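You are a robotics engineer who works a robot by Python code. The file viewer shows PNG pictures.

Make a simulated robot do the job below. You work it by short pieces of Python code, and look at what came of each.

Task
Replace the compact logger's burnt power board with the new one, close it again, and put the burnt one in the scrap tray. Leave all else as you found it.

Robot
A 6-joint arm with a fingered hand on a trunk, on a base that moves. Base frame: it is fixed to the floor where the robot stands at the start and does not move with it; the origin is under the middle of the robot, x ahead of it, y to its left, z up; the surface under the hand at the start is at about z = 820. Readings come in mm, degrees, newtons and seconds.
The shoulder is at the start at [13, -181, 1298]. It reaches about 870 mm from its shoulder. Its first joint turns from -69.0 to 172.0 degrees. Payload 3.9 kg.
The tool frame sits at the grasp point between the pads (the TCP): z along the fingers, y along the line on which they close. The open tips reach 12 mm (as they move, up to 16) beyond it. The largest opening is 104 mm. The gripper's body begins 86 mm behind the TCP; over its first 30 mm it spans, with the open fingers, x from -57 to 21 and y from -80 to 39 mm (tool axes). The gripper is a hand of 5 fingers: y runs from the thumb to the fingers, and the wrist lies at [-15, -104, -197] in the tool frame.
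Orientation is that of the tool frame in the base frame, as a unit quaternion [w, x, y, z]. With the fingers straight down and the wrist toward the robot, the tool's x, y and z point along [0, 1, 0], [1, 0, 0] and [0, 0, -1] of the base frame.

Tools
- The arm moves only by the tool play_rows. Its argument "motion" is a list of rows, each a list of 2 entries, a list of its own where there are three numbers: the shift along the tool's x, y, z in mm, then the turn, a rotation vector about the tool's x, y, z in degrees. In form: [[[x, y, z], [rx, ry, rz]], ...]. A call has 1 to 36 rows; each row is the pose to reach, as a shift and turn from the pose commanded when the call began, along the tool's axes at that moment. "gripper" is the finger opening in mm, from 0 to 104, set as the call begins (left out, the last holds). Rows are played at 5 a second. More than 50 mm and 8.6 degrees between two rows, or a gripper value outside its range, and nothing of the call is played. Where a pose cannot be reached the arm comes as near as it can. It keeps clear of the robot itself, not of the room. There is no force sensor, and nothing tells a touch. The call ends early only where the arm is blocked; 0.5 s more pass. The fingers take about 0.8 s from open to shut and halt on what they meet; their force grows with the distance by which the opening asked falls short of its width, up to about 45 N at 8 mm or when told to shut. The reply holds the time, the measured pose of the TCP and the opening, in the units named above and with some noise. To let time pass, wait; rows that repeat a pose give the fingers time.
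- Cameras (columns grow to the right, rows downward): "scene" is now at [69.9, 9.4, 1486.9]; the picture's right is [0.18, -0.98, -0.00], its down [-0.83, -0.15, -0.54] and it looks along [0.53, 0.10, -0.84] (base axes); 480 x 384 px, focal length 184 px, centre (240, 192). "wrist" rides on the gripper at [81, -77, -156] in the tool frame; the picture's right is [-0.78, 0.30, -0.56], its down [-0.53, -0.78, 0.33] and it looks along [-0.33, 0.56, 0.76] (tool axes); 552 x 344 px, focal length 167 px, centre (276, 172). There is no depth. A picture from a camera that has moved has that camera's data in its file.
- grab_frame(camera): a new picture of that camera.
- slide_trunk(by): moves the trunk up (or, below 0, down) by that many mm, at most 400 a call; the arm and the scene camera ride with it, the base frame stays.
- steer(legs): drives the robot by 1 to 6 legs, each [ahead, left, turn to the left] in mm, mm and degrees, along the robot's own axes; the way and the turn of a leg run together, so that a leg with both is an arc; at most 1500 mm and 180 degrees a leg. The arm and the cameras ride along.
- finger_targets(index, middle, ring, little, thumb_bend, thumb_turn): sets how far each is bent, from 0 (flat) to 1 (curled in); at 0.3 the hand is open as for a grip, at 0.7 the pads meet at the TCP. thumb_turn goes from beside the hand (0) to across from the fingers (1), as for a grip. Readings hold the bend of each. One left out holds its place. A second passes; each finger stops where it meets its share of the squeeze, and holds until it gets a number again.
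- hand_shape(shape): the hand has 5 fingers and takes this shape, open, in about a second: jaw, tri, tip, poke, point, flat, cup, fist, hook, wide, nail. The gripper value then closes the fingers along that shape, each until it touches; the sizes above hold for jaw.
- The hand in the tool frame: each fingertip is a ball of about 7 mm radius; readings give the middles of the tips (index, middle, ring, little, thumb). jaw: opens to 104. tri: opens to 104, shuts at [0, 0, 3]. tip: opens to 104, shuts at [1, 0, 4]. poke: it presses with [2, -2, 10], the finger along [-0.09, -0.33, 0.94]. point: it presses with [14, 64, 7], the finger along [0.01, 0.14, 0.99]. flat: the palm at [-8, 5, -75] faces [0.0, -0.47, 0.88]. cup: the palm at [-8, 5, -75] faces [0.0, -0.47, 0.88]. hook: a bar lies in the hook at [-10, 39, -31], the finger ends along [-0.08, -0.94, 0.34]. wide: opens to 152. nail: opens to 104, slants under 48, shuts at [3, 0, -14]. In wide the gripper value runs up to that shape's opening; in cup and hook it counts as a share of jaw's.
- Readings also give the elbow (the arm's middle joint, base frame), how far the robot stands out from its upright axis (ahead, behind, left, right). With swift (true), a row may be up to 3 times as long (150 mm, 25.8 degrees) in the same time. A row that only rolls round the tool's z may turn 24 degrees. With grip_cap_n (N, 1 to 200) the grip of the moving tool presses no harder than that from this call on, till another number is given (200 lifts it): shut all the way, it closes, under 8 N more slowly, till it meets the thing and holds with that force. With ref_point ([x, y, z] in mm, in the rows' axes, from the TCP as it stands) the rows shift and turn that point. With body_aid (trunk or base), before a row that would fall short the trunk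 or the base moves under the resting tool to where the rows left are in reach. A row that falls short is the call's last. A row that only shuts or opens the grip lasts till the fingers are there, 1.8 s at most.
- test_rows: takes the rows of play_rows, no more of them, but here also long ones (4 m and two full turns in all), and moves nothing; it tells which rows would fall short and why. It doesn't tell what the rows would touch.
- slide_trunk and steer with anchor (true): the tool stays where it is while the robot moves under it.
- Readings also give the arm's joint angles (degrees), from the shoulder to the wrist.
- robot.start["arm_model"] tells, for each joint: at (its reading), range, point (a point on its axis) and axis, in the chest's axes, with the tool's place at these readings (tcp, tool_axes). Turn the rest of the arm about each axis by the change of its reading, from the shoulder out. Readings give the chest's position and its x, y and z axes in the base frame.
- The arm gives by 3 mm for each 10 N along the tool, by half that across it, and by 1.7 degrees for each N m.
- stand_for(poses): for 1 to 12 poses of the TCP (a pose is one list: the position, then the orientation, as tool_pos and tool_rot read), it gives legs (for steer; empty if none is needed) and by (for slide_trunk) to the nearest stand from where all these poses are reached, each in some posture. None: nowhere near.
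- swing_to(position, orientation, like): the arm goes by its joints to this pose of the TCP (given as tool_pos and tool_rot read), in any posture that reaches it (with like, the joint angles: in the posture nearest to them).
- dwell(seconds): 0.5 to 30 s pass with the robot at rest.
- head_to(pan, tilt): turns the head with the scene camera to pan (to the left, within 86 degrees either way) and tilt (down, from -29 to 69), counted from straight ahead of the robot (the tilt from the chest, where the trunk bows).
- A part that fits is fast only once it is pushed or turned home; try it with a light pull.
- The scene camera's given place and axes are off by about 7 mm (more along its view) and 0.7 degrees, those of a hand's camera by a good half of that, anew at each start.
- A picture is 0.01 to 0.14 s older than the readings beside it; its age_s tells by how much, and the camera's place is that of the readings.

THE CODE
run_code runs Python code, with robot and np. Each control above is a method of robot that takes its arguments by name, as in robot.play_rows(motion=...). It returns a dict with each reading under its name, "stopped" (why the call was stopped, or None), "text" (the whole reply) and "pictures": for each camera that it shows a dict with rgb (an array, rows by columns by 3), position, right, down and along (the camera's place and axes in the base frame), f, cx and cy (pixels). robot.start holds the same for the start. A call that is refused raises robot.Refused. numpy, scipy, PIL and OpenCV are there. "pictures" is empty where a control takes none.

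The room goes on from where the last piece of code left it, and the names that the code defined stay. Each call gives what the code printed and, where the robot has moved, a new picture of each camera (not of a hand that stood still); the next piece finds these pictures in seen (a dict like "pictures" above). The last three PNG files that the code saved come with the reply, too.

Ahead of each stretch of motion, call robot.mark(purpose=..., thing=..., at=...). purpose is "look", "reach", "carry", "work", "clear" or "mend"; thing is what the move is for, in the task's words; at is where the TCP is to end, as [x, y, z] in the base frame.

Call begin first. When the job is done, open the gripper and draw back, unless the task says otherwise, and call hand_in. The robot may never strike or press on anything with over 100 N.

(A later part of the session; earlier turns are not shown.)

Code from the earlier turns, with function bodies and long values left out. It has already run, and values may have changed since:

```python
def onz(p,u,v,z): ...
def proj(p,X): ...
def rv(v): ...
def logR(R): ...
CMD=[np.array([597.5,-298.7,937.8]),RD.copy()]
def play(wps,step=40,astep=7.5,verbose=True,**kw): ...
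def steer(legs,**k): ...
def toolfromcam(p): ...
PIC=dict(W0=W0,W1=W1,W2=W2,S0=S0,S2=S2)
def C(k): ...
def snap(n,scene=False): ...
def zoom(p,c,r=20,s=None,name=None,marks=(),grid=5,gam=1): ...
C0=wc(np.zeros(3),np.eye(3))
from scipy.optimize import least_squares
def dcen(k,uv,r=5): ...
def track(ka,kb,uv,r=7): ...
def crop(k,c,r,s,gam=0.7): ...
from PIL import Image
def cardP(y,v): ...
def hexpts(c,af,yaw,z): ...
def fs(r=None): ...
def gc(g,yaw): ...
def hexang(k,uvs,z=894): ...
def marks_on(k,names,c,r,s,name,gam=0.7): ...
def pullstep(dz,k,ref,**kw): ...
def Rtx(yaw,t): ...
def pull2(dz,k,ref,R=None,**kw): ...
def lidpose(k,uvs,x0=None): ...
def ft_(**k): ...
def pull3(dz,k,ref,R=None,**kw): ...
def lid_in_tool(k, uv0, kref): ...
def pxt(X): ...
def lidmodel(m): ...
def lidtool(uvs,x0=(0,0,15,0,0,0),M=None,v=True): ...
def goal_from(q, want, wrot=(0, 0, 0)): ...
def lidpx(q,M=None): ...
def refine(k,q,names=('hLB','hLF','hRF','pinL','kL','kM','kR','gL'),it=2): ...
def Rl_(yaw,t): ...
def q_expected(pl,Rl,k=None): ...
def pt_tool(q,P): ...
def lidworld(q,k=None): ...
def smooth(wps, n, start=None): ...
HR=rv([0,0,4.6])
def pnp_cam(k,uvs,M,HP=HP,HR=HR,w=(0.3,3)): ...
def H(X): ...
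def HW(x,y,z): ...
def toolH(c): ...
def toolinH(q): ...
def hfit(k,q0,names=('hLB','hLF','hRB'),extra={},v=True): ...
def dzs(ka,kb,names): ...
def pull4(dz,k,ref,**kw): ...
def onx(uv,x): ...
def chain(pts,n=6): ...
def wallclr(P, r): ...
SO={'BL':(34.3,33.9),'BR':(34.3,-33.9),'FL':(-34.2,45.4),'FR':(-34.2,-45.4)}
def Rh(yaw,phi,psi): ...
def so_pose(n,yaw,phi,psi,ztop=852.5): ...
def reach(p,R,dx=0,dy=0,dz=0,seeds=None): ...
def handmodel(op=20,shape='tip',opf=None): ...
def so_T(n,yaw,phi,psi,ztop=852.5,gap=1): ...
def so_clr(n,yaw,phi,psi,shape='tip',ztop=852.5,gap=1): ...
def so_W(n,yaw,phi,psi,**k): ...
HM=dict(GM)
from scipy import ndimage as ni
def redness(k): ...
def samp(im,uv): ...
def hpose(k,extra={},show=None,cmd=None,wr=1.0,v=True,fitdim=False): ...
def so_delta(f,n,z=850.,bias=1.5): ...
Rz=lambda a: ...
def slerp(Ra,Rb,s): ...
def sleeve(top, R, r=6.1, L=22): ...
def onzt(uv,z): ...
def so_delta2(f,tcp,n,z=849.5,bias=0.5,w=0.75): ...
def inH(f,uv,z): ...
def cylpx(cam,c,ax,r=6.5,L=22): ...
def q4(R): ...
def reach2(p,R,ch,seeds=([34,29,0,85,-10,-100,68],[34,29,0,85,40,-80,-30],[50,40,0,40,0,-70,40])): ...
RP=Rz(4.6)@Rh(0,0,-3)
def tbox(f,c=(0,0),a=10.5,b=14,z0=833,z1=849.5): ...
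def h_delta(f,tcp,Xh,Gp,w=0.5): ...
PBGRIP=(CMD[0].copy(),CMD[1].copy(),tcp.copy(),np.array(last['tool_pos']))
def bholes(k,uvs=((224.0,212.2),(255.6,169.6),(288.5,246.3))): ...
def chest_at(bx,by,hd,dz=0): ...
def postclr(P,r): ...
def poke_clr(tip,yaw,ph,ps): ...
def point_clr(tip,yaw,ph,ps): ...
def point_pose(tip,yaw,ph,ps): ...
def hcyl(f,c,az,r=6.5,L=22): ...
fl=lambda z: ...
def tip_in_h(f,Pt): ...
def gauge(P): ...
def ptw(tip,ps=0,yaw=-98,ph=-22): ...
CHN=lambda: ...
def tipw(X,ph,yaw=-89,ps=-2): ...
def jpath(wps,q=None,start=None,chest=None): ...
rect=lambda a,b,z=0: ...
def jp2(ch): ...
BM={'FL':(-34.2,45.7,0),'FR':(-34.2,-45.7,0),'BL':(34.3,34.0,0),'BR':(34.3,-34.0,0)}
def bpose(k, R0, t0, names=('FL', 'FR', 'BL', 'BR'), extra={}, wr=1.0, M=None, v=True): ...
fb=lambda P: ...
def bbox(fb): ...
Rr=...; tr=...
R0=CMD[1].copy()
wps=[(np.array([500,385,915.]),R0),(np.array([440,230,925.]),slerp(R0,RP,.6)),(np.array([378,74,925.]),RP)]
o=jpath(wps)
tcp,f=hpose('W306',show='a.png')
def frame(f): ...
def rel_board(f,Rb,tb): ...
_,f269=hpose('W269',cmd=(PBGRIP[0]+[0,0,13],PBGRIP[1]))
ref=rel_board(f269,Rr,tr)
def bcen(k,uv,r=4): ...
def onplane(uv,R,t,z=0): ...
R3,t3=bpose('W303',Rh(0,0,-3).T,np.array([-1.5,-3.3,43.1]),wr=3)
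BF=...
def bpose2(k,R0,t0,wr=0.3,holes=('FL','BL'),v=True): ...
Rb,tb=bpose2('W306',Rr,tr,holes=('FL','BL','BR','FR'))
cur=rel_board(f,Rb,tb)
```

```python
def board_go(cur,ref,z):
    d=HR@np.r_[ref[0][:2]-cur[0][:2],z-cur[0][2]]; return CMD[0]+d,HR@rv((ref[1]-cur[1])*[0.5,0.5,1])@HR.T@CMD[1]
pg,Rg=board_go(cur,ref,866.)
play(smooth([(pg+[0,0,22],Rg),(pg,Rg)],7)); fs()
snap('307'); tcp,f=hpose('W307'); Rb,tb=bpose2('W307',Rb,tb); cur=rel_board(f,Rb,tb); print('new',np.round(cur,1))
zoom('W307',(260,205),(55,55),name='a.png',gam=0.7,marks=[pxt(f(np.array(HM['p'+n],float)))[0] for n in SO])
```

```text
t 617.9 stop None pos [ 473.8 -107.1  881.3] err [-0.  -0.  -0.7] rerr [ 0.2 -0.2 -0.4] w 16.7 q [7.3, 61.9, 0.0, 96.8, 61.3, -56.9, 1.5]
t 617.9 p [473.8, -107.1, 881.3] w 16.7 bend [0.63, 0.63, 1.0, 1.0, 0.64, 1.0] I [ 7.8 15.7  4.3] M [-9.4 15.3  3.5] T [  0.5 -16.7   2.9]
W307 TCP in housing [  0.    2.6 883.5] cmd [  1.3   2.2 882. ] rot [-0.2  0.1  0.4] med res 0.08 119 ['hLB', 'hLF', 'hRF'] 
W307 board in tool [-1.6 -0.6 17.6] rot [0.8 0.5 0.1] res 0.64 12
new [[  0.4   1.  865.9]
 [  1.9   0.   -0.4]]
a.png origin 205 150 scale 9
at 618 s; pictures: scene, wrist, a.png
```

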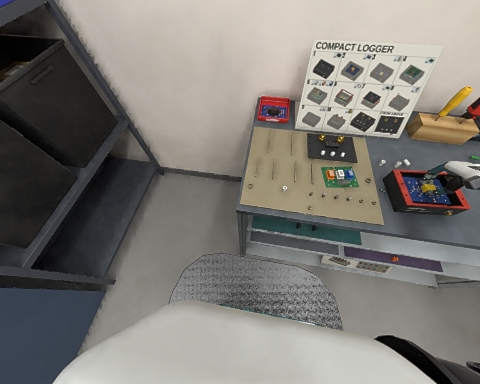

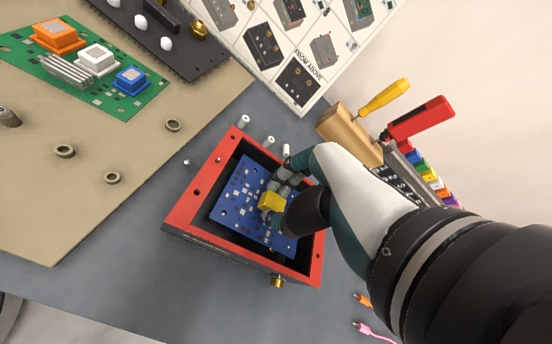

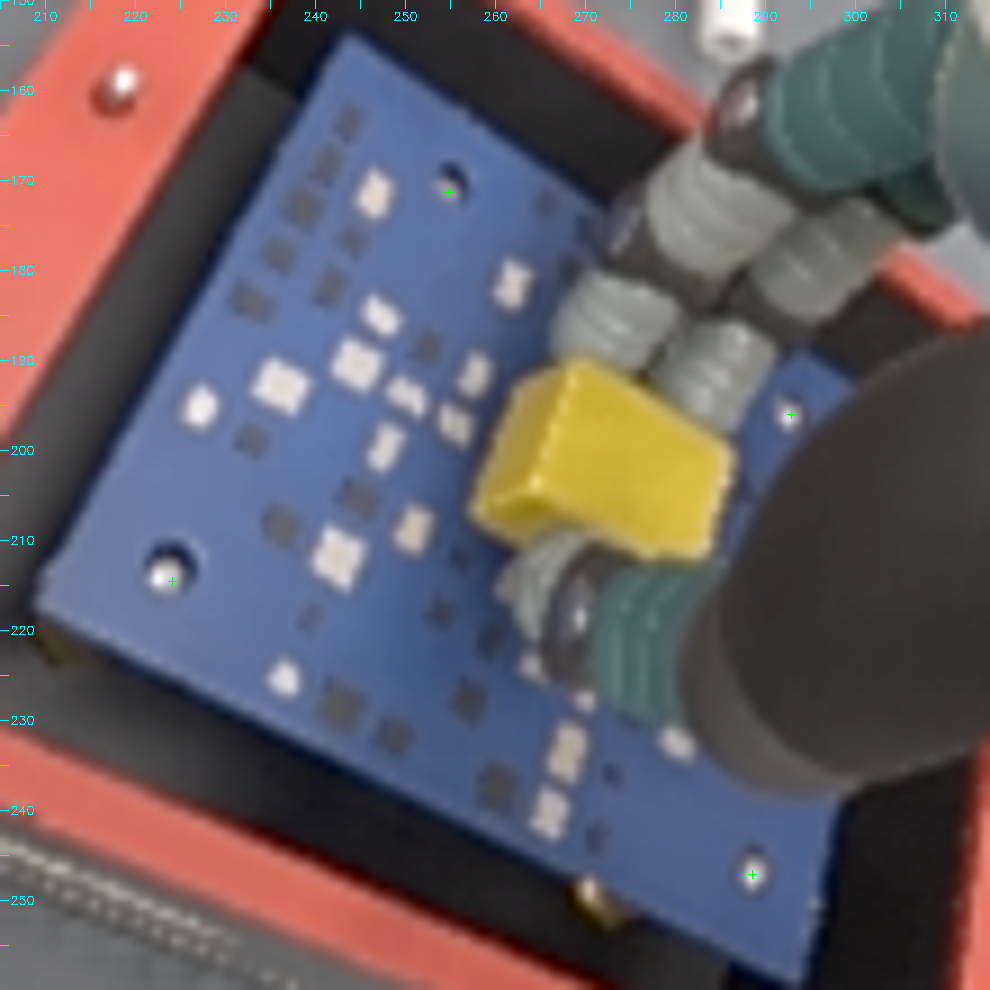

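```python
p0=CMD[0].copy()
play([(p0+[0,-0.5,z],CMD[1]) for z in (-1.5,-3.5,-6,-9,-12)]); fs()
snap('308'); tcp,f=hpose('W308'); Rb,tb=bpose2('W308',Rb,tb,holes=()); cur=rel_board(f,Rb,tb); print('new',np.round(cur,1))
zoom('W308',(260,205),(55,55),name='a.png',gam=0.7)
```

```text
t 619.3 stop None pos [ 473.9 -106.8  868.2] err [ 0.1  0.8 -1.8] rerr [ 0.3 -0.1 -0.4] w 16.7 q [7.3, 60.2, 0.0, 95.6, 60.5, -56.5, 0.2]
t 619.3 p [473.9, -106.8, 868.2] w 16.7 bend [0.63, 0.63, 1.0, 1.0, 0.64, 1.0] I [ 7.8 15.7  4.3] M [-9.4 15.3  3.5] T [  0.5 -16.7   2.9]
W308 TCP in housing [ -0.3   1.9 870.9] cmd [  1.3   1.7 870. ] rot [-0.2  0.1  0.4] med res 0.09 117 ['hLB', 'hLF', 'hRF'] 
W308 board in tool [-1.4 -0.5 17.7] rot [ 0.8 -0.2  0.2] res 0.15 10
new [[  0.2   0.6 853.2]
 [  2.8  -0.2  -0.1]]
a.png origin 205 150 scale 9
at 619 s; pictures: scene, wrist, a.png
```

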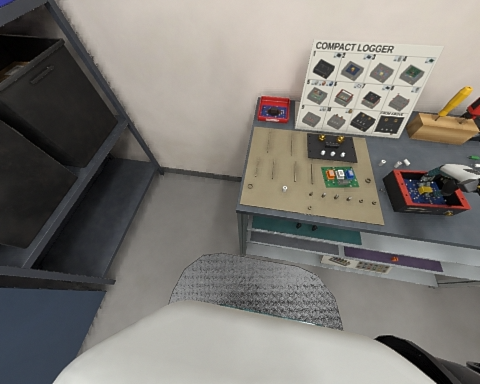

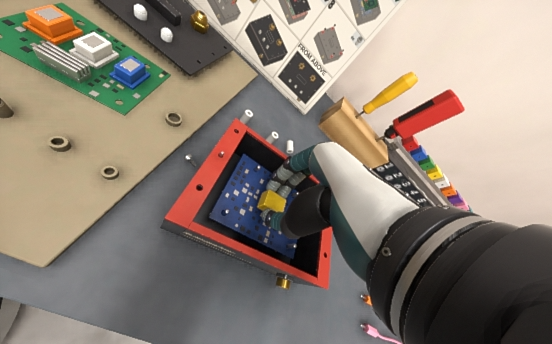

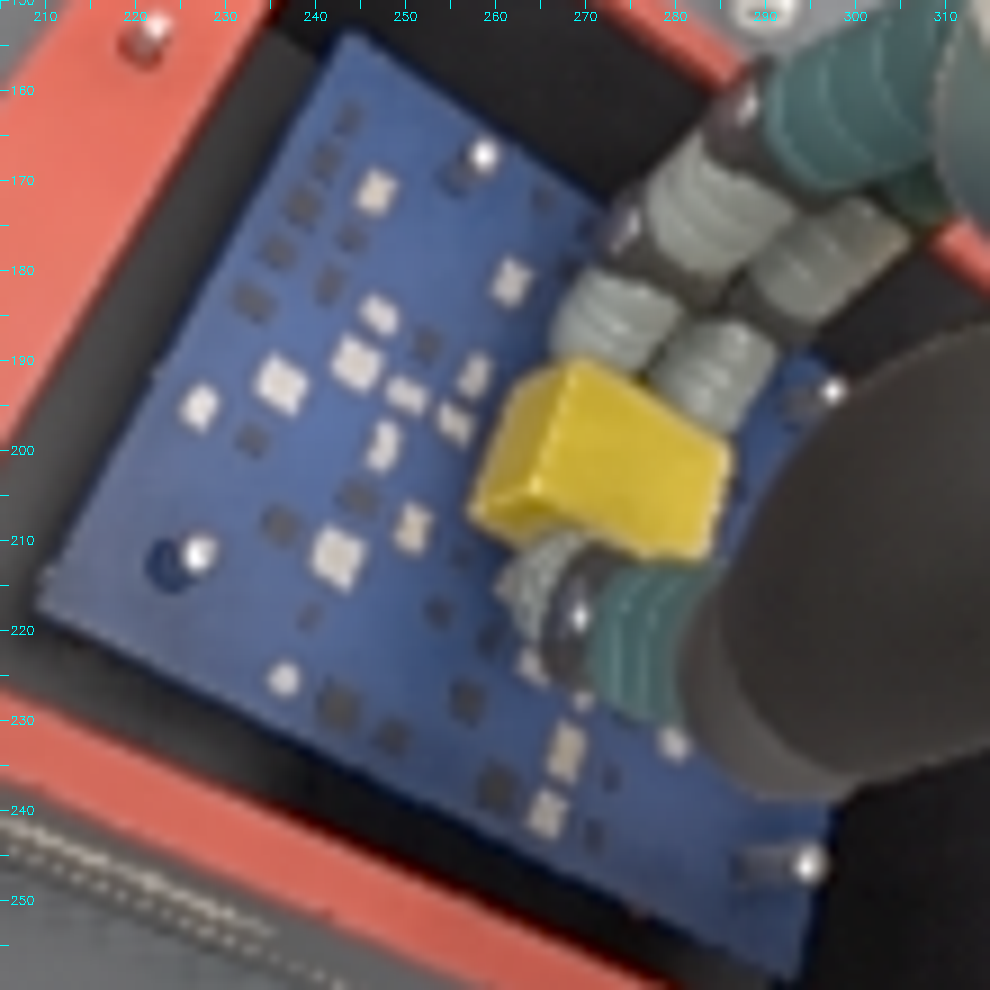

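```python
robot.mark(purpose='work',thing='new power board',at=[float(v) for v in PBGRIP[0]])
p0=CMD[0].copy()
play([(p0+[0,0,z],CMD[1]) for z in (-5,-11,-17,-21,-23.5,-24.5)]); fs()
snap('309'); tcp,f=hpose('W309'); Rb,tb=bpose2('W309',Rb,tb,holes=()); cur=rel_board(f,Rb,tb); print('new',np.round(cur,1))
robot.mark(purpose='clear',thing='new power board',at=[473,-107,900])
play([(CMD[0]+[-1,0,2],CMD[1])],gripper=31); fs()
snap('310'); tcp,f=hpose('W310'); Rb,tb=bpose2('W310',Rb,tb,holes=()); cur=rel_board(f,Rb,tb); print('new',np.round(cur,1))
zoom('W310',(260,205),(55,55),name='a.png',gam=0.7)
_,f267=hpose('W267',cmd=(PBGRIP[0]+[-2,0.3,1],PBGRIP[1]))
BFo=BF; BF=[X for i,X in enumerate(BFo) if i not in (8,)]
R_,t_=bpose2('W267',Rr,tr+[0,1,1],holes=()); print('old seated',np.round(rel_board(f267,R_,t_),1)); BF=BFo
```

```text
t 620.5 stop None pos [ 473.  -107.8  847.2] err [-0.8 -0.2  1.7] rerr [ 0.1 -0.3 -0.3] w 17.6 q [7.6, 57.1, 0.0, 93.4, 58.7, -55.8, -2.3]
t 620.5 p [473.0, -107.8, 847.2] w 17.6 bend [0.63, 0.63, 1.0, 1.0, 0.64, 1.0] I [ 7.8 15.7  4.3] M [-9.4 15.3  3.5] T [  0.5 -16.7   2.9]
W309 TCP in housing [  0.1   1.9 849.9] cmd [  1.3   1.7 845.5] rot [-0.   0.3  0.2] med res 0.1 105 ['hLB', 'hLF'] 
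W309 board in tool [-1.7 -0.5 17.4] rot [-2.1  0.4  0.3] res 0.25 10
new [[  0.6   0.2 832.5]
 [  0.5  -0.    0.3]]
t 621.2 stop None pos [ 472.9 -107.9  846. ] err [ 0.1 -0.3 -1.5] rerr [ 0.2 -0.2 -0.4] w 24.7 q [7.5, 57.2, 0.0, 93.5, 58.7, -55.8, -2.2]
t 621.2 p [472.9, -107.9, 846.0] w 24.7 bend [0.6, 0.6, 1.0, 1.0, 0.61, 1.0] I [ 7.8 20.5  4.4] M [-9.2 20.5  4.1] T [ -0.4 -21.6   3.6]
W310 TCP in housing [ -0.5   1.3 849. ] cmd [  0.3   1.8 847.5] rot [-0.1  0.2  0.3] med res 0.09 105 ['hLB', 'hLF'] 
W310 board in tool [-1.  -0.1 16.2] rot [-0.2  0.3 -0.1] res 0.12 10
new [[  0.4   0.3 832.8]
 [  0.3   0.3   0.1]]
a.png origin 205 150 scale 9
W267 TCP in housing [ -3.4   2.2 850. ] cmd [ -0.7   2.5 846.4] rot [-0.1  0.2 -0. ] med res 0.09 103 ['hLB', 'hLF'] 
W267 board in tool [-1.3  2.2 16.6] rot [-0.5  0.6  0.3] res 0.11 8
old seated [[ -0.3   1.  833.6]
 [  0.2   0.4   0. ]]
at 621 s; pictures: scene, wrist, a.png
```

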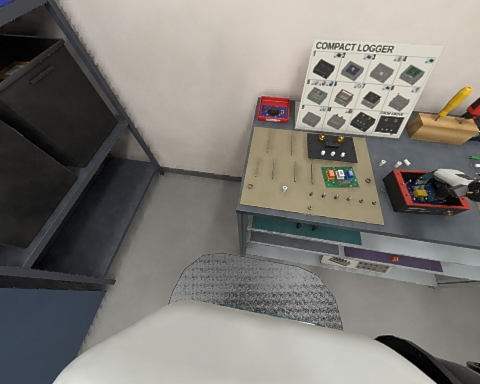

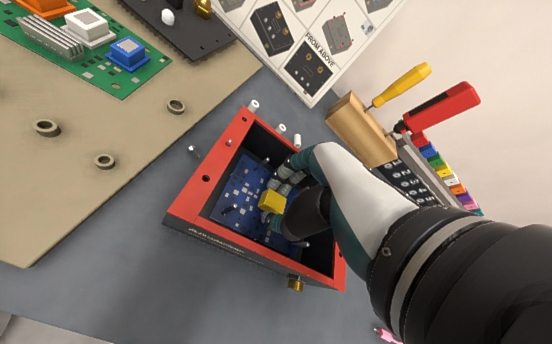

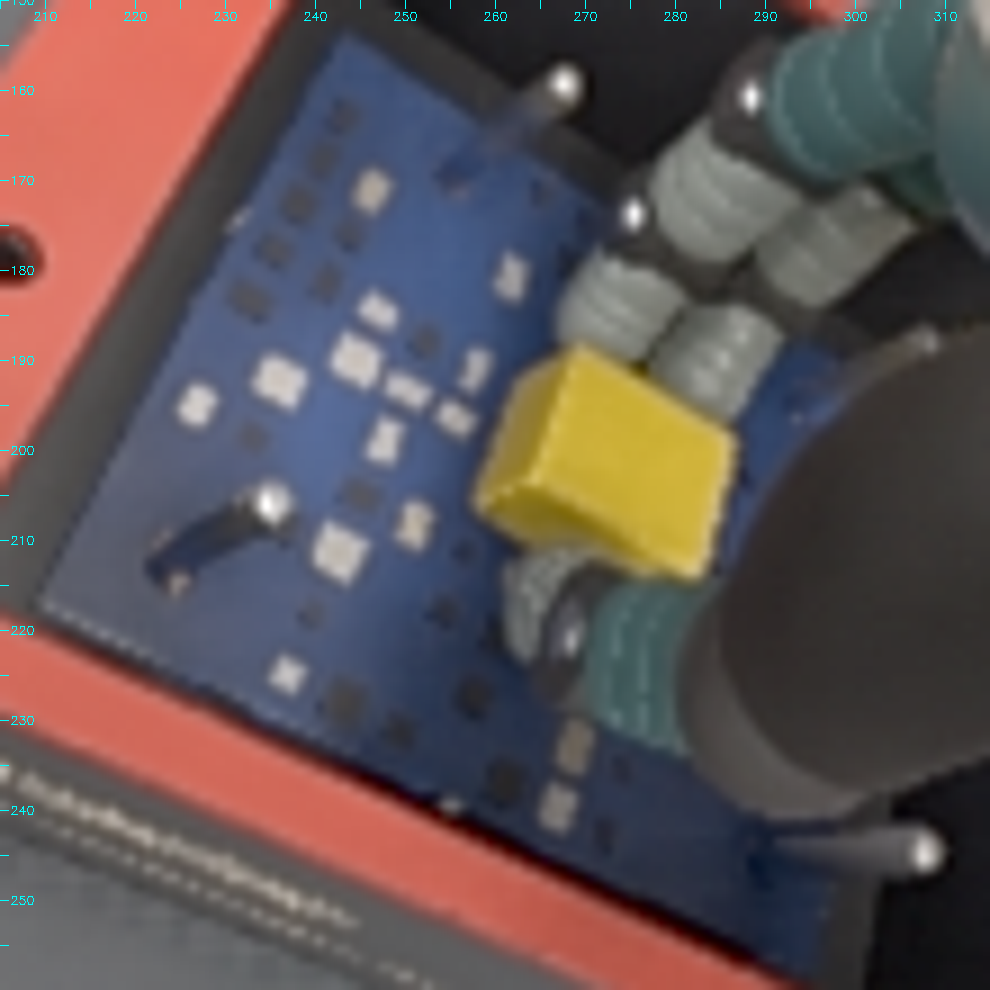

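```python
R3_=lambda yaw:Rh(yaw,0,-2.5)
S2=np.array([597.5,-73.5,842.]); tg=S2+[0,0,-1.5]
robot.mark(purpose='reach',thing='standoff',at=[float(v) for v in tg])
p0,R0=CMD[0].copy(),CMD[1].copy(); R1=R3_(-30)
wps=[(p0+[0,0,48],R0),(p0+[15,4,60],slerp(R0,R1,.15)),(np.array([570,-81,905.]),slerp(R0,R1,.85)),(tg+[0,0,45],R1),(tg+[0,0,25],R1)]
o=jpath(wps+[(tg,R1)]); print(max(x[0] for x in o),min(x[2] for x in o),o[-1])
play(smooth(wps,13),astep=8.4); fs()
def sleeve_top(k,uv):
    # centre of the dark bore on the top face
    return dcen(k,np.array(uv)-.5,4)+.5
snap('311'); p=C('W311'); uv=sleeve_top('W311',proj(p,S2)); X=onz(p,*uv,842); print(uv,X)
def upr(p,X):
    return cylpx(p,X-[0,0,11],[0,0.0001,1])
zoom('W311',(268,203),(30,30),name='a.png',marks=upr(p,X))
```

```text
0.0 (34, 'logger', 13) (np.float64(0.0), [39, 23, 66, 5, -67, 22], (34, 'logger', 13))
t 624.3 stop None pos [596.4 -72.6 865.2] err [-1.1  0.9 -0.3] rerr [0.2 0.3 0. ] w 30.2 q [39.7, 24.3, 0.0, 70.6, 6.3, -71.6, 21.5]
t 624.3 p [596.4, -72.6, 865.2] w 30.2 bend [0.58, 0.57, 0.95, 0.96, 0.59, 1.0] I [ 9.6 22.6  4.1] M [-9.2 23.2  4.4] T [  0.3 -24.8   2.8]
[265.25 204.26] [596.74 -73.91 842.  ]
a.png origin 238 173 scale 16
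at 624 s; pictures: scene, wrist, a.png
```

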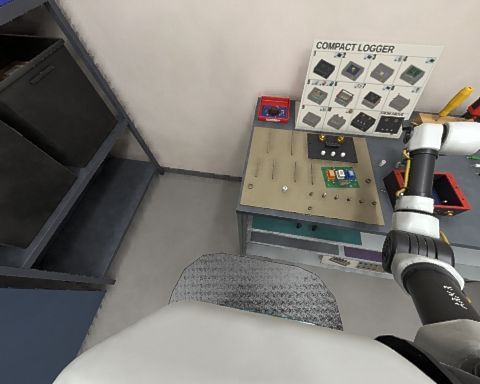

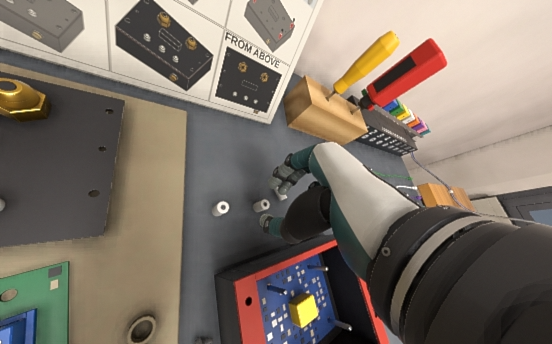

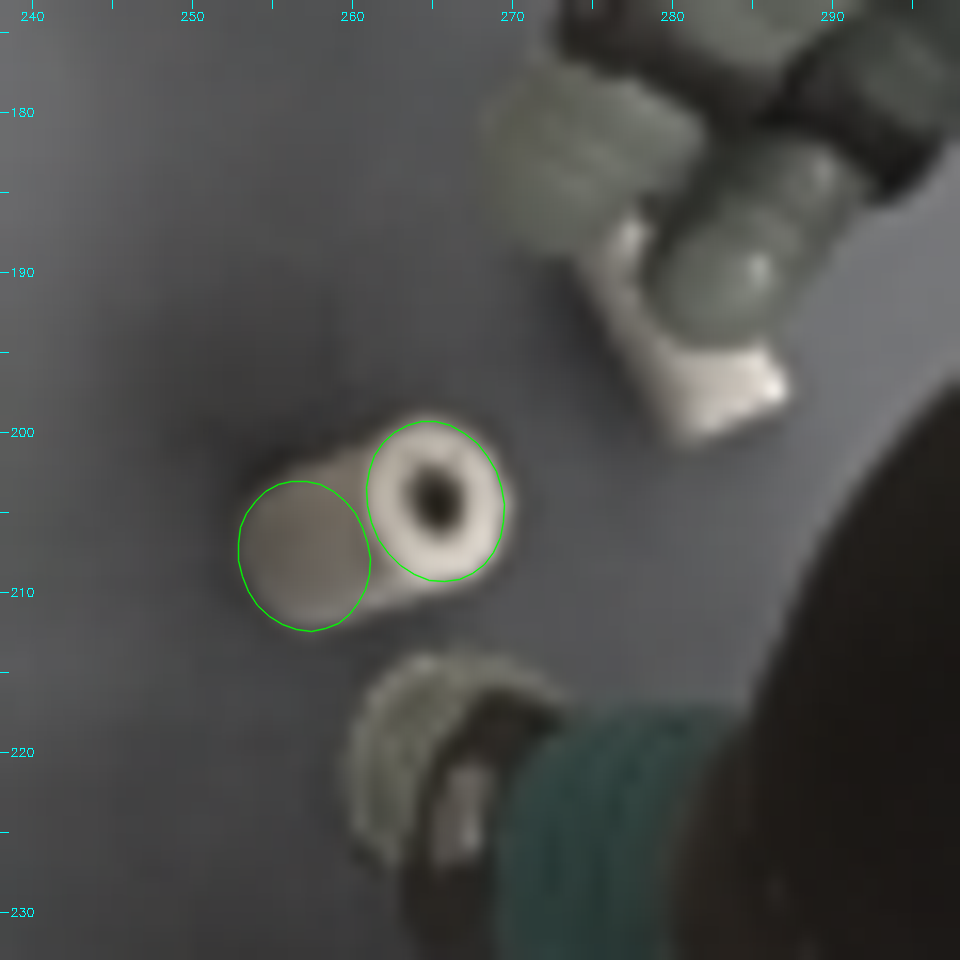

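```python
def sl_delta(k,X,zc,c=(0,0.6,3.6)):
    pt,Rt=toolfromcam(PIC[k]); return np.r_[X[:2],zc]-(pt+Rt@np.array(c))
d=sl_delta('W311',X,836.); print(d); tgt=CMD[0]+d
play(smooth([(tgt+[0,0,12],CMD[1]),(tgt,CMD[1])],5)); fs()
snap('312'); p=C('W312'); uv=sleeve_top('W312',proj(p,X)); X2=onz(p,*uv,842); print(uv,X2,sl_delta('W312',X2,836.))
a=zoom('W312',(272,203),(20,20),s=11,gam=0.7)
play([(CMD[0],CMD[1])],gripper=0,grip_cap_n=3); fs()
snap('313'); b=zoom('W313',(272,203),(20,20),s=11,gam=0.7)
robot.mark(purpose='carry',thing='standoff',at=[float(v) for v in HW(*SO['FR'],868)])
p0=CMD[0].copy(); play([(p0+[0,0,z],CMD[1]) for z in (2,6,11)]); fs()
snap('314'); c=zoom('W314',(272,203),(20,20),s=11,gam=0.7)
Image.fromarray(np.hstack([a,b,c])).save('a.png')
```

```text
[  0.78  -0.82 -25.54]
t 626.0 stop None pos [598.1 -74.6 838.7] err [-0.2 -0.3 -1.3] rerr [0.2 0.3 0. ] w 30.2 q [39.1, 23.6, 0.0, 66.8, 5.6, -67.2, 21.5]
t 626.0 p [598.1, -74.6, 838.7] w 30.2 bend [0.58, 0.57, 0.95, 0.96, 0.59, 1.0] I [ 9.6 22.6  4.1] M [-9.2 23.2  4.4] T [  0.3 -24.8   2.8]
[275.58 201.42] [597.23 -74.47 842.  ] [-1.48  1.34  0.61]
t 627.7 stop None pos [598.2 -74.6 838.8] err [-0.1 -0.3 -1.2] rerr [0.2 0.3 0. ] w 3.2 q [39.1, 23.6, 0.0, 66.8, 5.7, -67.2, 21.5]
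t 627.7 p [598.2, -74.6, 838.8] w 3.2 bend [0.66, 0.7, 0.98, 0.99, 0.68, 1.0] I [ 9.2 10.9  3.8] M [-7.7  8.4  3.6] T [ -0.3 -11.2   3.2]
t 628.7 stop None pos [599.  -73.4 850.5] err [ 0.7  0.9 -0.5] rerr [0.2 0.3 0. ] w 3.2 q [39.4, 23.9, 0.0, 68.5, 5.9, -69.2, 21.5]
t 628.7 p [599.0, -73.4, 850.5] w 3.2 bend [0.66, 0.7, 0.98, 0.99, 0.68, 1.0] I [ 9.2 10.9  3.8] M [-7.7  8.4  3.6] T [ -0.3 -11.2   3.2]
at 629 s; pictures: scene, wrist, a.png
```

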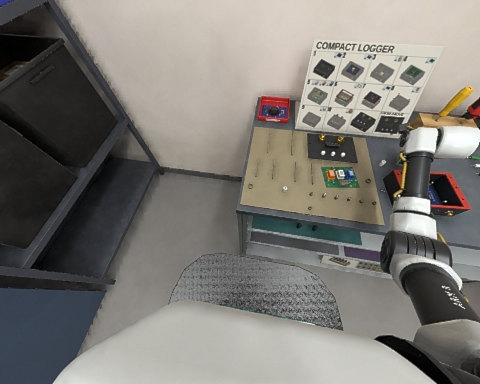

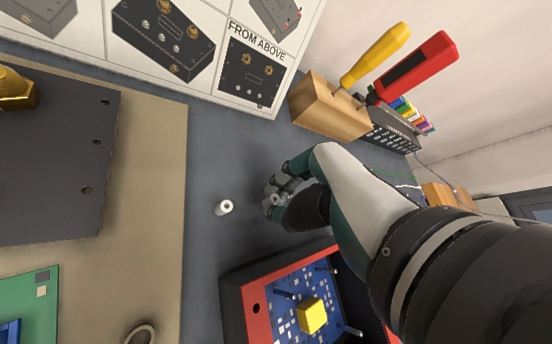

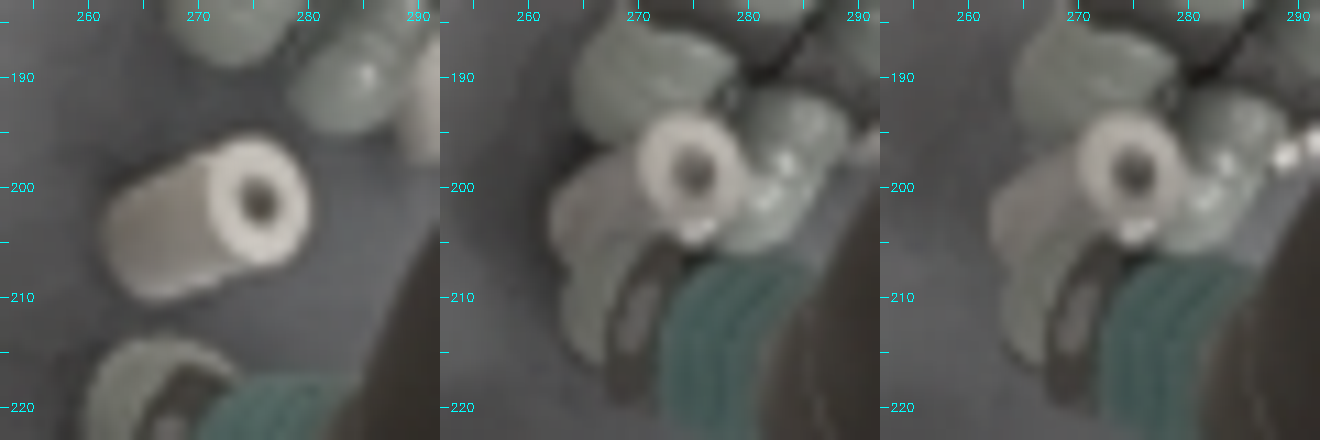

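```python
R1=R3_(51.6); p0,R0=CMD[0].copy(),CMD[1].copy()
pf=HW(*SO['FR'],0); pf[2]=0
wps=[(p0+[0,0,40],R0),(p0+[-12,-4,62],slerp(R0,R1,.08)),(np.array([520,-115,914.]),slerp(R0,R1,.55)),(pf+[12,6,910],slerp(R0,R1,.96)),(pf+[-1,-1,893],R1)]
o=jpath(wps+[(pf+[0,0,865],R1)]); print(max(x[0] for x in o),min(x[2] for x in o),o[-1])
play(smooth(wps,18),astep=8.4); fs()
snap('315'); tcp,f=hpose('W315')
zoom('W315',(268,202),(16,14),name='a.png',gam=0.7,marks=[pxt(f(np.array(HM['pFR'],float)))[0]])
```

```text
0.0 (53, 'logger', 13) (np.float64(0.0), [39, 54, 54, 81, -92, -76], (53, 'logger', 13))
t 633.4 stop None pos [ 440.6 -157.9  894.1] err [-0.7  0.5  1.1] rerr [ 0.2 -0.  -0.3] w 2.4 q [36.7, 57.0, 0.0, 60.5, 84.7, -93.2, -70.6]
t 633.4 p [440.6, -157.9, 894.1] w 2.4 bend [0.67, 0.69, 0.98, 0.99, 0.68, 1.0] I [8.1 9.8 3.6] M [-7.8  7.9  4.6] T [  0.8 -10.3   2.9]
W315 TCP in housing [-37.2 -47.  895.6] cmd [-35.3 -46.3 893. ] rot [-0.1  0.   0.3] med res 0.16 105 ['hLB', 'hLF', 'hRF'] 
a.png origin 252 188 scale 35
at 633 s; pictures: scene, wrist, a.png
```

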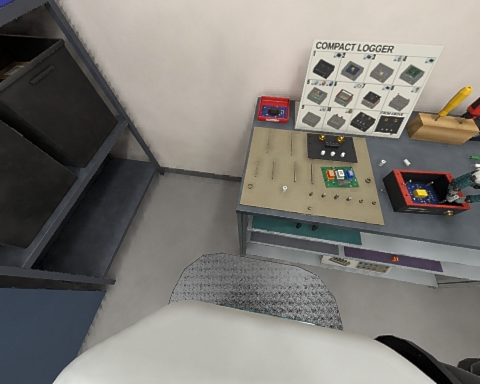

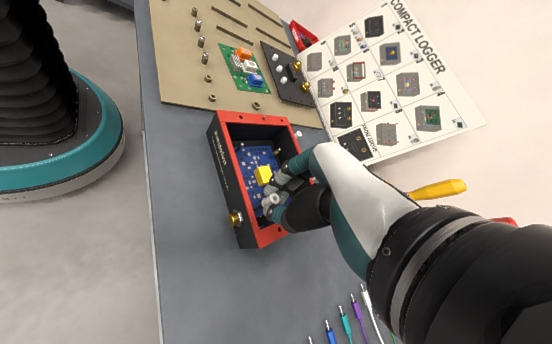

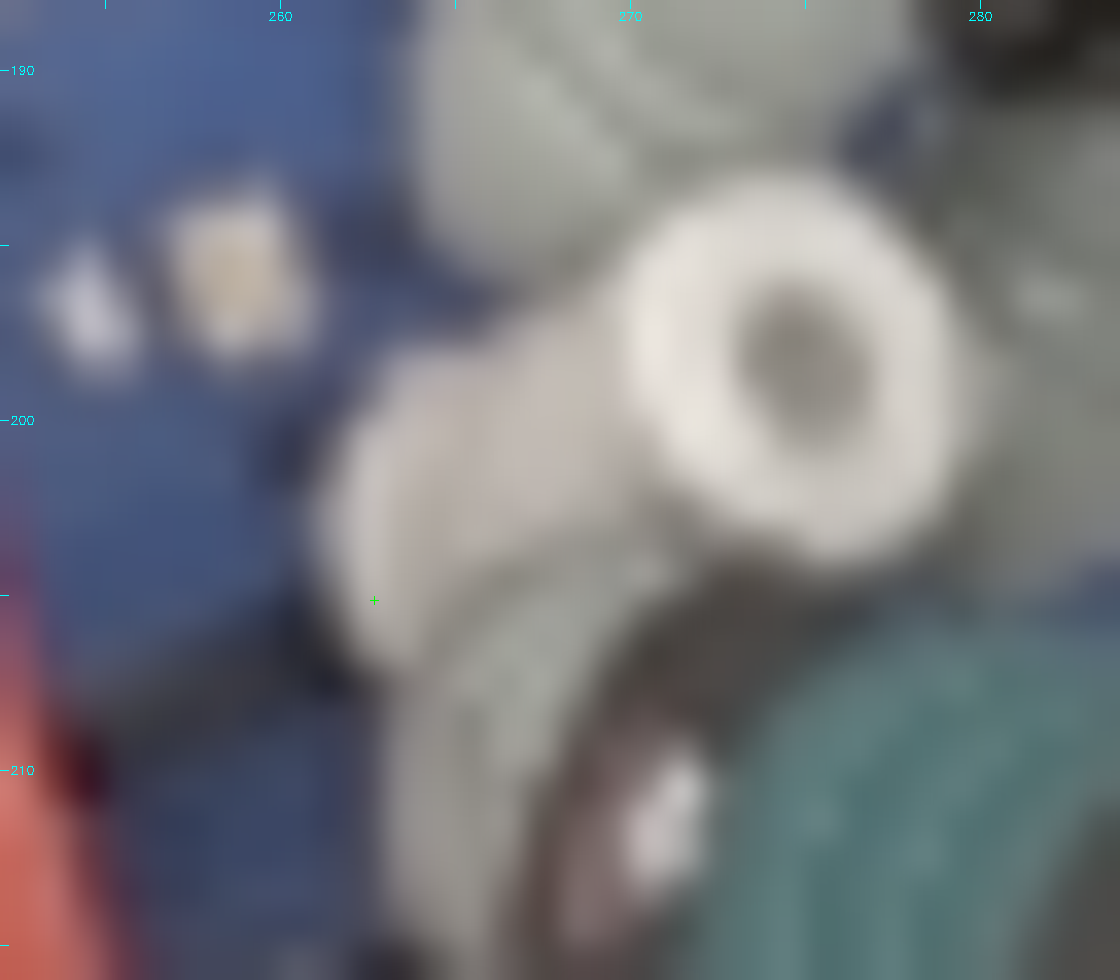

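```python
FR_={}
def hframe(k):
    if k not in FR_: FR_[k]=frame(hpose(k,cmd=toolfromcam(PIC[k]),v=False)[1])
    return FR_[k]
def tray_(uv): 
    d=C0['along']+(uv[0]-276)/C0['f']*C0['right']+(uv[1]-172)/C0['f']*C0['down']; return d/np.linalg.norm(d)
POST={}
for n in SO:
    A=np.zeros((3,3));b=np.zeros(3);obs=[]
    for k in ('W249','W250','W255','W260','W266','W278','W279','W284','W285','W292','W293','W297','W298','W310','W311','W314'):
        R_,t_=hframe(k); u=pxt(R_@np.array(HM['p'+n])+t_)[0]; c=bcen(k,u,3)
        if c is None or np.linalg.norm(c-u)>1.6: continue
        im=PIC[k]['rgb'].astype('f4').mean(2); ring=c+3.2*np.c_[np.cos(np.arange(8)*.785),np.sin(np.arange(8)*.785)]
        if samp(im,c[None])[0]<np.percentile(samp(im,ring),80)+45: continue
        o=R_.T@(C0['position']-t_); d=R_.T@tray_(c); M=np.eye(3)-np.outer(d,d); A+=M; b+=M@o; obs.append((k,o,d))
    X=np.linalg.solve(A,b); POST[n]=X; print(n,np.round(X+[0,0,879],1),[(k,round(float(np.linalg.norm(np.cross(X-o,d))),1)) for k,o,d in obs])
```

```text
BL [ 33.9  34.4 863.5] [('W249', 0.2), ('W250', 0.1), ('W255', 0.3), ('W260', 0.1), ('W266', 0.3), ('W279', 0.3), ('W284', 0.2), ('W285', 0.1), ('W292', 0.2), ('W293', 0.1), ('W297', 0.1), ('W298', 0.2), ('W310', 0.4), ('W311', 0.1), ('W314', 0.1)]
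BR [ 34.2 -33.4 863.6] [('W250', 0.3), ('W260', 0.4), ('W266', 0.1), ('W279', 0.1), ('W284', 0.4), ('W285', 0.4), ('W292', 0.6), ('W293', 0.3), ('W297', 0.0), ('W298', 0.4), ('W311', 0.2), ('W314', 0.2)]
FL [-34.3  46.2 863.7] [('W250', 0.4), ('W255', 0.3), ('W260', 0.5), ('W266', 0.2), ('W278', 0.2), ('W279', 0.3), ('W284', 0.3), ('W285', 0.4), ('W292', 0.3), ('W293', 0.6), ('W298', 0.1), ('W310', 0.3)]
FR [-33.9 -45.8 863.5] [('W260', 0.1), ('W278', 0.3), ('W284', 0.0), ('W285', 0.2), ('W310', 0.1), ('W311', 0.1), ('W314', 0.1)]
at 633 s; pictures: none, as the robot has not moved
```

```python
for n in SO: HM['p'+n]=tuple(POST[n])
def cyl_edges(k,top,ax,r=6.6,L=22.3,ths=None,side=True):
    # sample points on the far (bottom) rim and on the upper silhouette, with outward normals in the picture
    cam=C0['position']; v=top-cam; v-=ax*(v@ax); v/=np.linalg.norm(v); w=np.cross(ax,v)
    P=[top+ax*L+r*(-v*np.cos(a)+w*np.sin(a)) for a in np.radians(ths)]
    if side is not False:
        sg=side; P+=[top+ax*L*s+r*w*sg for s in (0.55,0.7,0.85)]
    U=pxt(np.array(P)); cb=pxt(top+ax*L)[0]; ct=pxt(top)[0]; e=(cb-ct)/np.linalg.norm(cb-ct); N=[]
    for i,u in enumerate(U):
        d=u-cb
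        if i>=len(ths): d=d-e*(d@e)
        N.append(d/np.linalg.norm(d))
    return U,np.array(N)
def edge_off(k,U,N):
    im=PIC[k]['rgb'].astype('f4'); g=im[...,0]*0.7+im[...,1]*0.3; ss=np.arange(-2.4,2.41,0.1)
    prof=samp(ni.gaussian_filter(g,0.3),U[:,None]+ss[None,:,None]*N[:,None]); d=-(prof[:,8:]-prof[:,:-8]); dd=np.maximum(d-0.5*d.max(1)[:,None],0)
    return (dd*ss[4:-4]).sum(1)/(dd.sum(1)+1e-9),d.max(1)
def held_fit(k,ztop,uv0,ths=(-30,-10,10,30,50,70),side=1,ax0=None,r=6.6,show=None):
    uv=sleeve_top(k,uv0); top=onzt(uv,ztop); ax=np.array([0,0,1.]) if ax0 is None else ax0
    for it in range(3):
        U,N=cyl_edges(k,top,ax,r=r,ths=ths,side=side); off,st=edge_off(k,U,N); E=U+off[:,None]*N; ok=st>12
        fa=lambda x:np.r_[x,np.sqrt(1-x@x)]
        s=least_squares(lambda x:((cyl_edges(k,top,fa(x),r=r,ths=ths,side=side)[0]-E)*N).sum(1)[ok],ax[:2],loss='soft_l1',f_scale=0.2); ax=fa(s.x)
    bot=top+ax*22.3; print(k,'top px',uv.round(2),'top',top.round(1),'bottom',bot.round(1),'px',pxt(bot)[0].round(2),'tilt',np.degrees(ax[:2]).round(1),'res',s.fun.round(1))
    if show: zoom(k,(269,202),(16,14),name=show,gam=0.7,marks=list(E[ok])+[pxt(bot)[0],uv]+[cyl_edges(k,top,ax,r=r,ths=np.arange(0,361,10),side=False)[0]])
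    return top,ax
R_,t_=hframe('W312'); print('TCP in housing',-R_.T@t_+[0,0,879],toolfromcam(PIC['W312'])[0])
uv=sleeve_top('W312',(275.5,201.4)); X=onplane(uv,R_,t_,z=-59.9+22.3); print('top in tool',R_@X+t_,'true down',np.degrees(-R_[:2,2]))
U,N=cyl_edges('W312',R_@X+t_,-R_[:,2],ths=(-60,0,60),side=1); print(U)
held_fit('W312',(R_@X+t_)[2],(275.5,201.4),ths=(-70,-50,-30,-10,10,30,50,70),side=-1,show='a.png')
top,ax=held_fit('W315',(R_@X+t_)[2],(275,198.5),ths=(-70,-50,-30,-10,10,30),side=-1,show='b.png')
```

```text
TCP in housing [127.36  23.51 839.86] [598.08 -75.45 838.97]
top in tool [-0.36 -0.34 -1.56] true down [-0.37 -2.1 ]
[[262.11 202.02]
 [261.67 207.14]
 [265.41 210.59]
 [271.99 208.81]
 [270.52 209.34]
 [269.09 209.86]]
W312 top px [275.58 201.42] top [-0.4 -0.3 -1.6] bottom [-0.5 -0.4 20.7] px [265.96 204.94] tilt [-0.3 -0.2] res [ 0.   0.   0.3 -0.  -0.1 -0.2 -0.1 -0.3 -0.1 -0.3]
a.png origin 253 188 scale 35
W315 top px [281.7 189. ] top [-2.9 18.6 -1.6] bottom [ 7.  14.3 18. ] px [266.19 191.78] tilt [ 25.3 -11.1] res [-0.4 -0.   0.1  0.4 -0.2 -0.   1.3  0.3 -0.9]
b.png origin 253 188 scale 35
at 633 s; pictures: a.png, b.png
```

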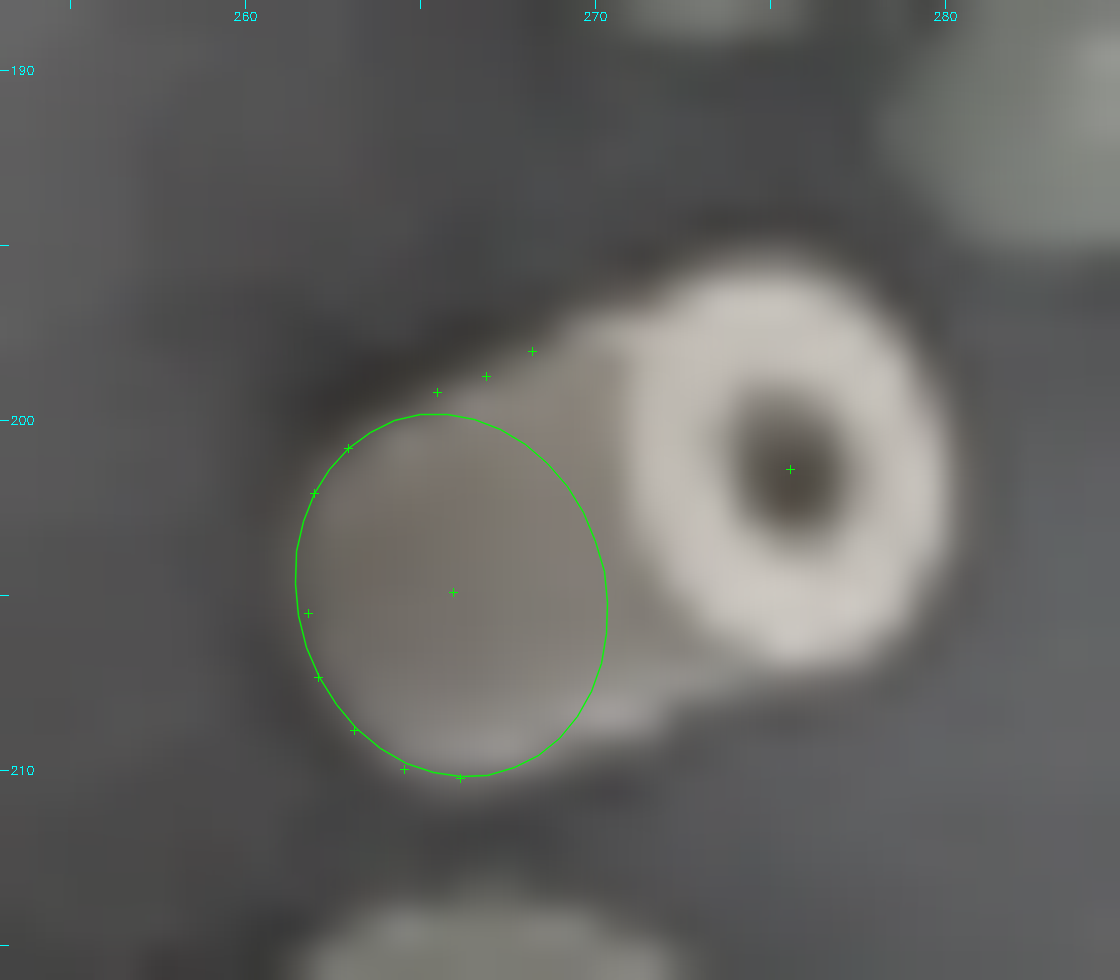

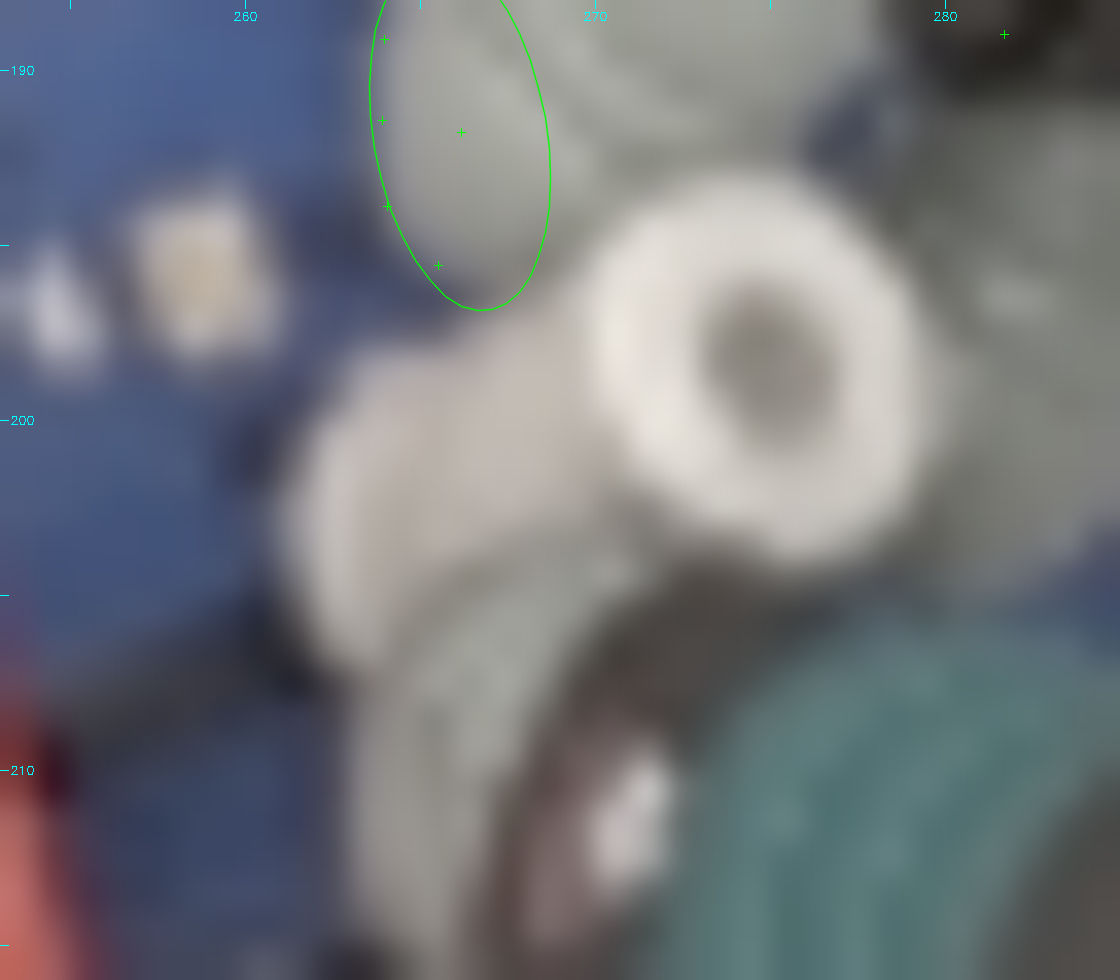

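```python
def sleeve_top(k,uv):
    im=PIC[k]['rgb'].astype('f4').mean(2); c=np.array(uv,float); g=np.mgrid[-3.2:3.21:.2,-3.2:3.21:.2].reshape(2,-1).T; g=g[np.hypot(g[:,0]/0.85,g[:,1])<3.2]
    for _ in range(5):
        v=samp(im,c+g); w=np.maximum(np.percentile(v,75)-v,0)**1.5; c=c+(g*w[:,None]).sum(0)/w.sum()
    return c
ZTOP=-1.5
top,ax=held_fit('W315',ZTOP,(275,198.5),ths=(-70,-50,-30,-10,10,30),side=-1,show='b.png')
def ins_delta(f,n,top,ax,gap):
    bot=top+ax*22.3; Rh_,th=frame(f); B=Rh_.T@(bot-th); a=Rh_.T@ax
    d=POST[n]+[0,0,0.6+gap]-B; print('bottom in housing',np.round(B+[0,0,879],1),'axis tilt',np.degrees(a[:2]).round(1),'delta',d.round(1)); return HR@d,a
d,a=ins_delta(f,'FR',top,ax,0)
```

```text
W315 top px [275.   198.52] top [ 1.6  2.5 -1.5] bottom [ 0.   0.8 20.7] px [265.96 203.92] tilt [-4.  -4.5] res [-0.2  0.   0.1  0.1  0.  -1.8  0.2  0.  -0.7]
b.png origin 253 188 scale 35
bottom in housing [-36.1 -45.7 874.9] axis tilt [ 1.6 -4.2] delta [  2.2  -0.1 -10.9]
at 633 s; pictures: b.png
```

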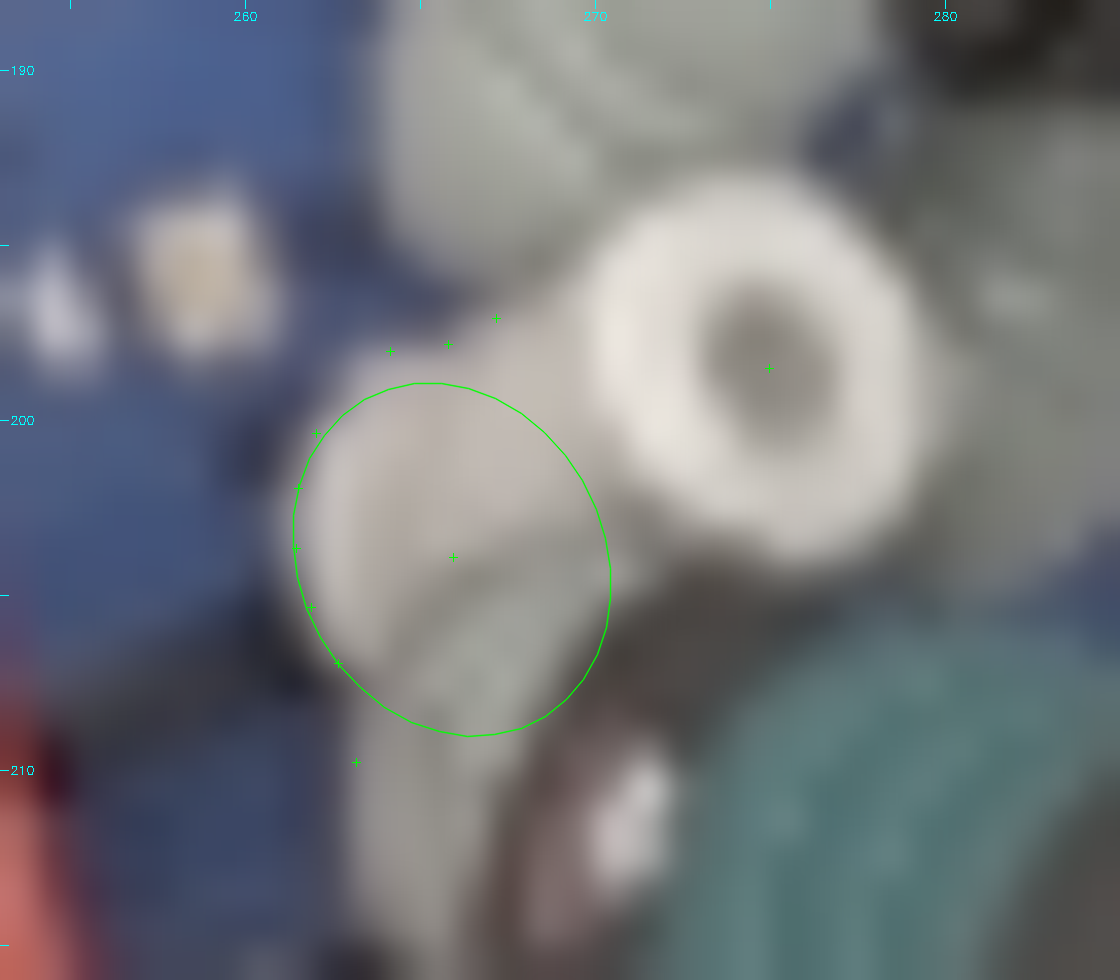

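```python
def ins_pose(f,n,top,ax,gap,kt=1.0):
    d,a=ins_delta(f,n,top,ax,gap); bot=top+ax*22.3
    w=np.degrees(np.cross(HR@a,[0,0,-1.]))*kt; Rn=rv(w)@CMD[1]
    return CMD[0]+CMD[1]@bot+d-Rn@bot,Rn
pg,Rg=ins_pose(f,'FR',top,ax,2.5)
play(smooth([(pg,Rg)],4)); fs()
snap('316'); tcp,f=hpose('W316')
top2,ax2=held_fit('W316',ZTOP,(275,198.5),ths=(-70,-50,-30,-10,10),side=-1,ax0=ax)
d,a=ins_delta(f,'FR',top,ax,0)
zoom('W316',(266,204),(16,14),name='a.png',gam=0.7,marks=[pxt(f(POST['FR']))[0],pxt(top+ax*22.3)[0],pxt(f(POST['FR']+np.outer([-8,-30],[0,0,1])))])
```

```text
bottom in housing [-36.1 -45.7 874.9] axis tilt [ 1.6 -4.2] delta [ 2.2 -0.1 -8.4]
t 634.7 stop None pos [ 443.1 -161.3  884.7] err [-1.  -1.5  0.2] rerr [-0.2  0.3  0. ] w 2.4 q [46.6, 52.7, 0.0, 47.3, 78.1, -98.6, -76.1]
t 634.7 p [443.1, -161.3, 884.7] w 2.4 bend [0.67, 0.69, 0.98, 0.99, 0.68, 1.0] I [8.1 9.8 3.6] M [-7.8  7.9  4.6] T [  0.8 -10.3   2.9]
W316 TCP in housing [-34.  -49.2 886.3] cmd [-32.5 -47.9 884.5] rot [0.2 0.  0. ] med res 0.15 103 ['hLB', 'hLF'] 
W316 top px [275.04 198.67] top [ 1.5  2.4 -1.5] bottom [ 0.2  1.  20.7] px [265.94 203.7 ] tilt [-3.4 -3.5] res [-0.1  0.2  0.   0.1 -0.3  0.2 -0.1 -0.2]
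bottom in housing [-33.4 -46.5 865.8] axis tilt [-0.  -0.3] delta [-0.5  0.7 -1.7]
a.png origin 250 190 scale 35
at 635 s; pictures: scene, wrist, a.png
```

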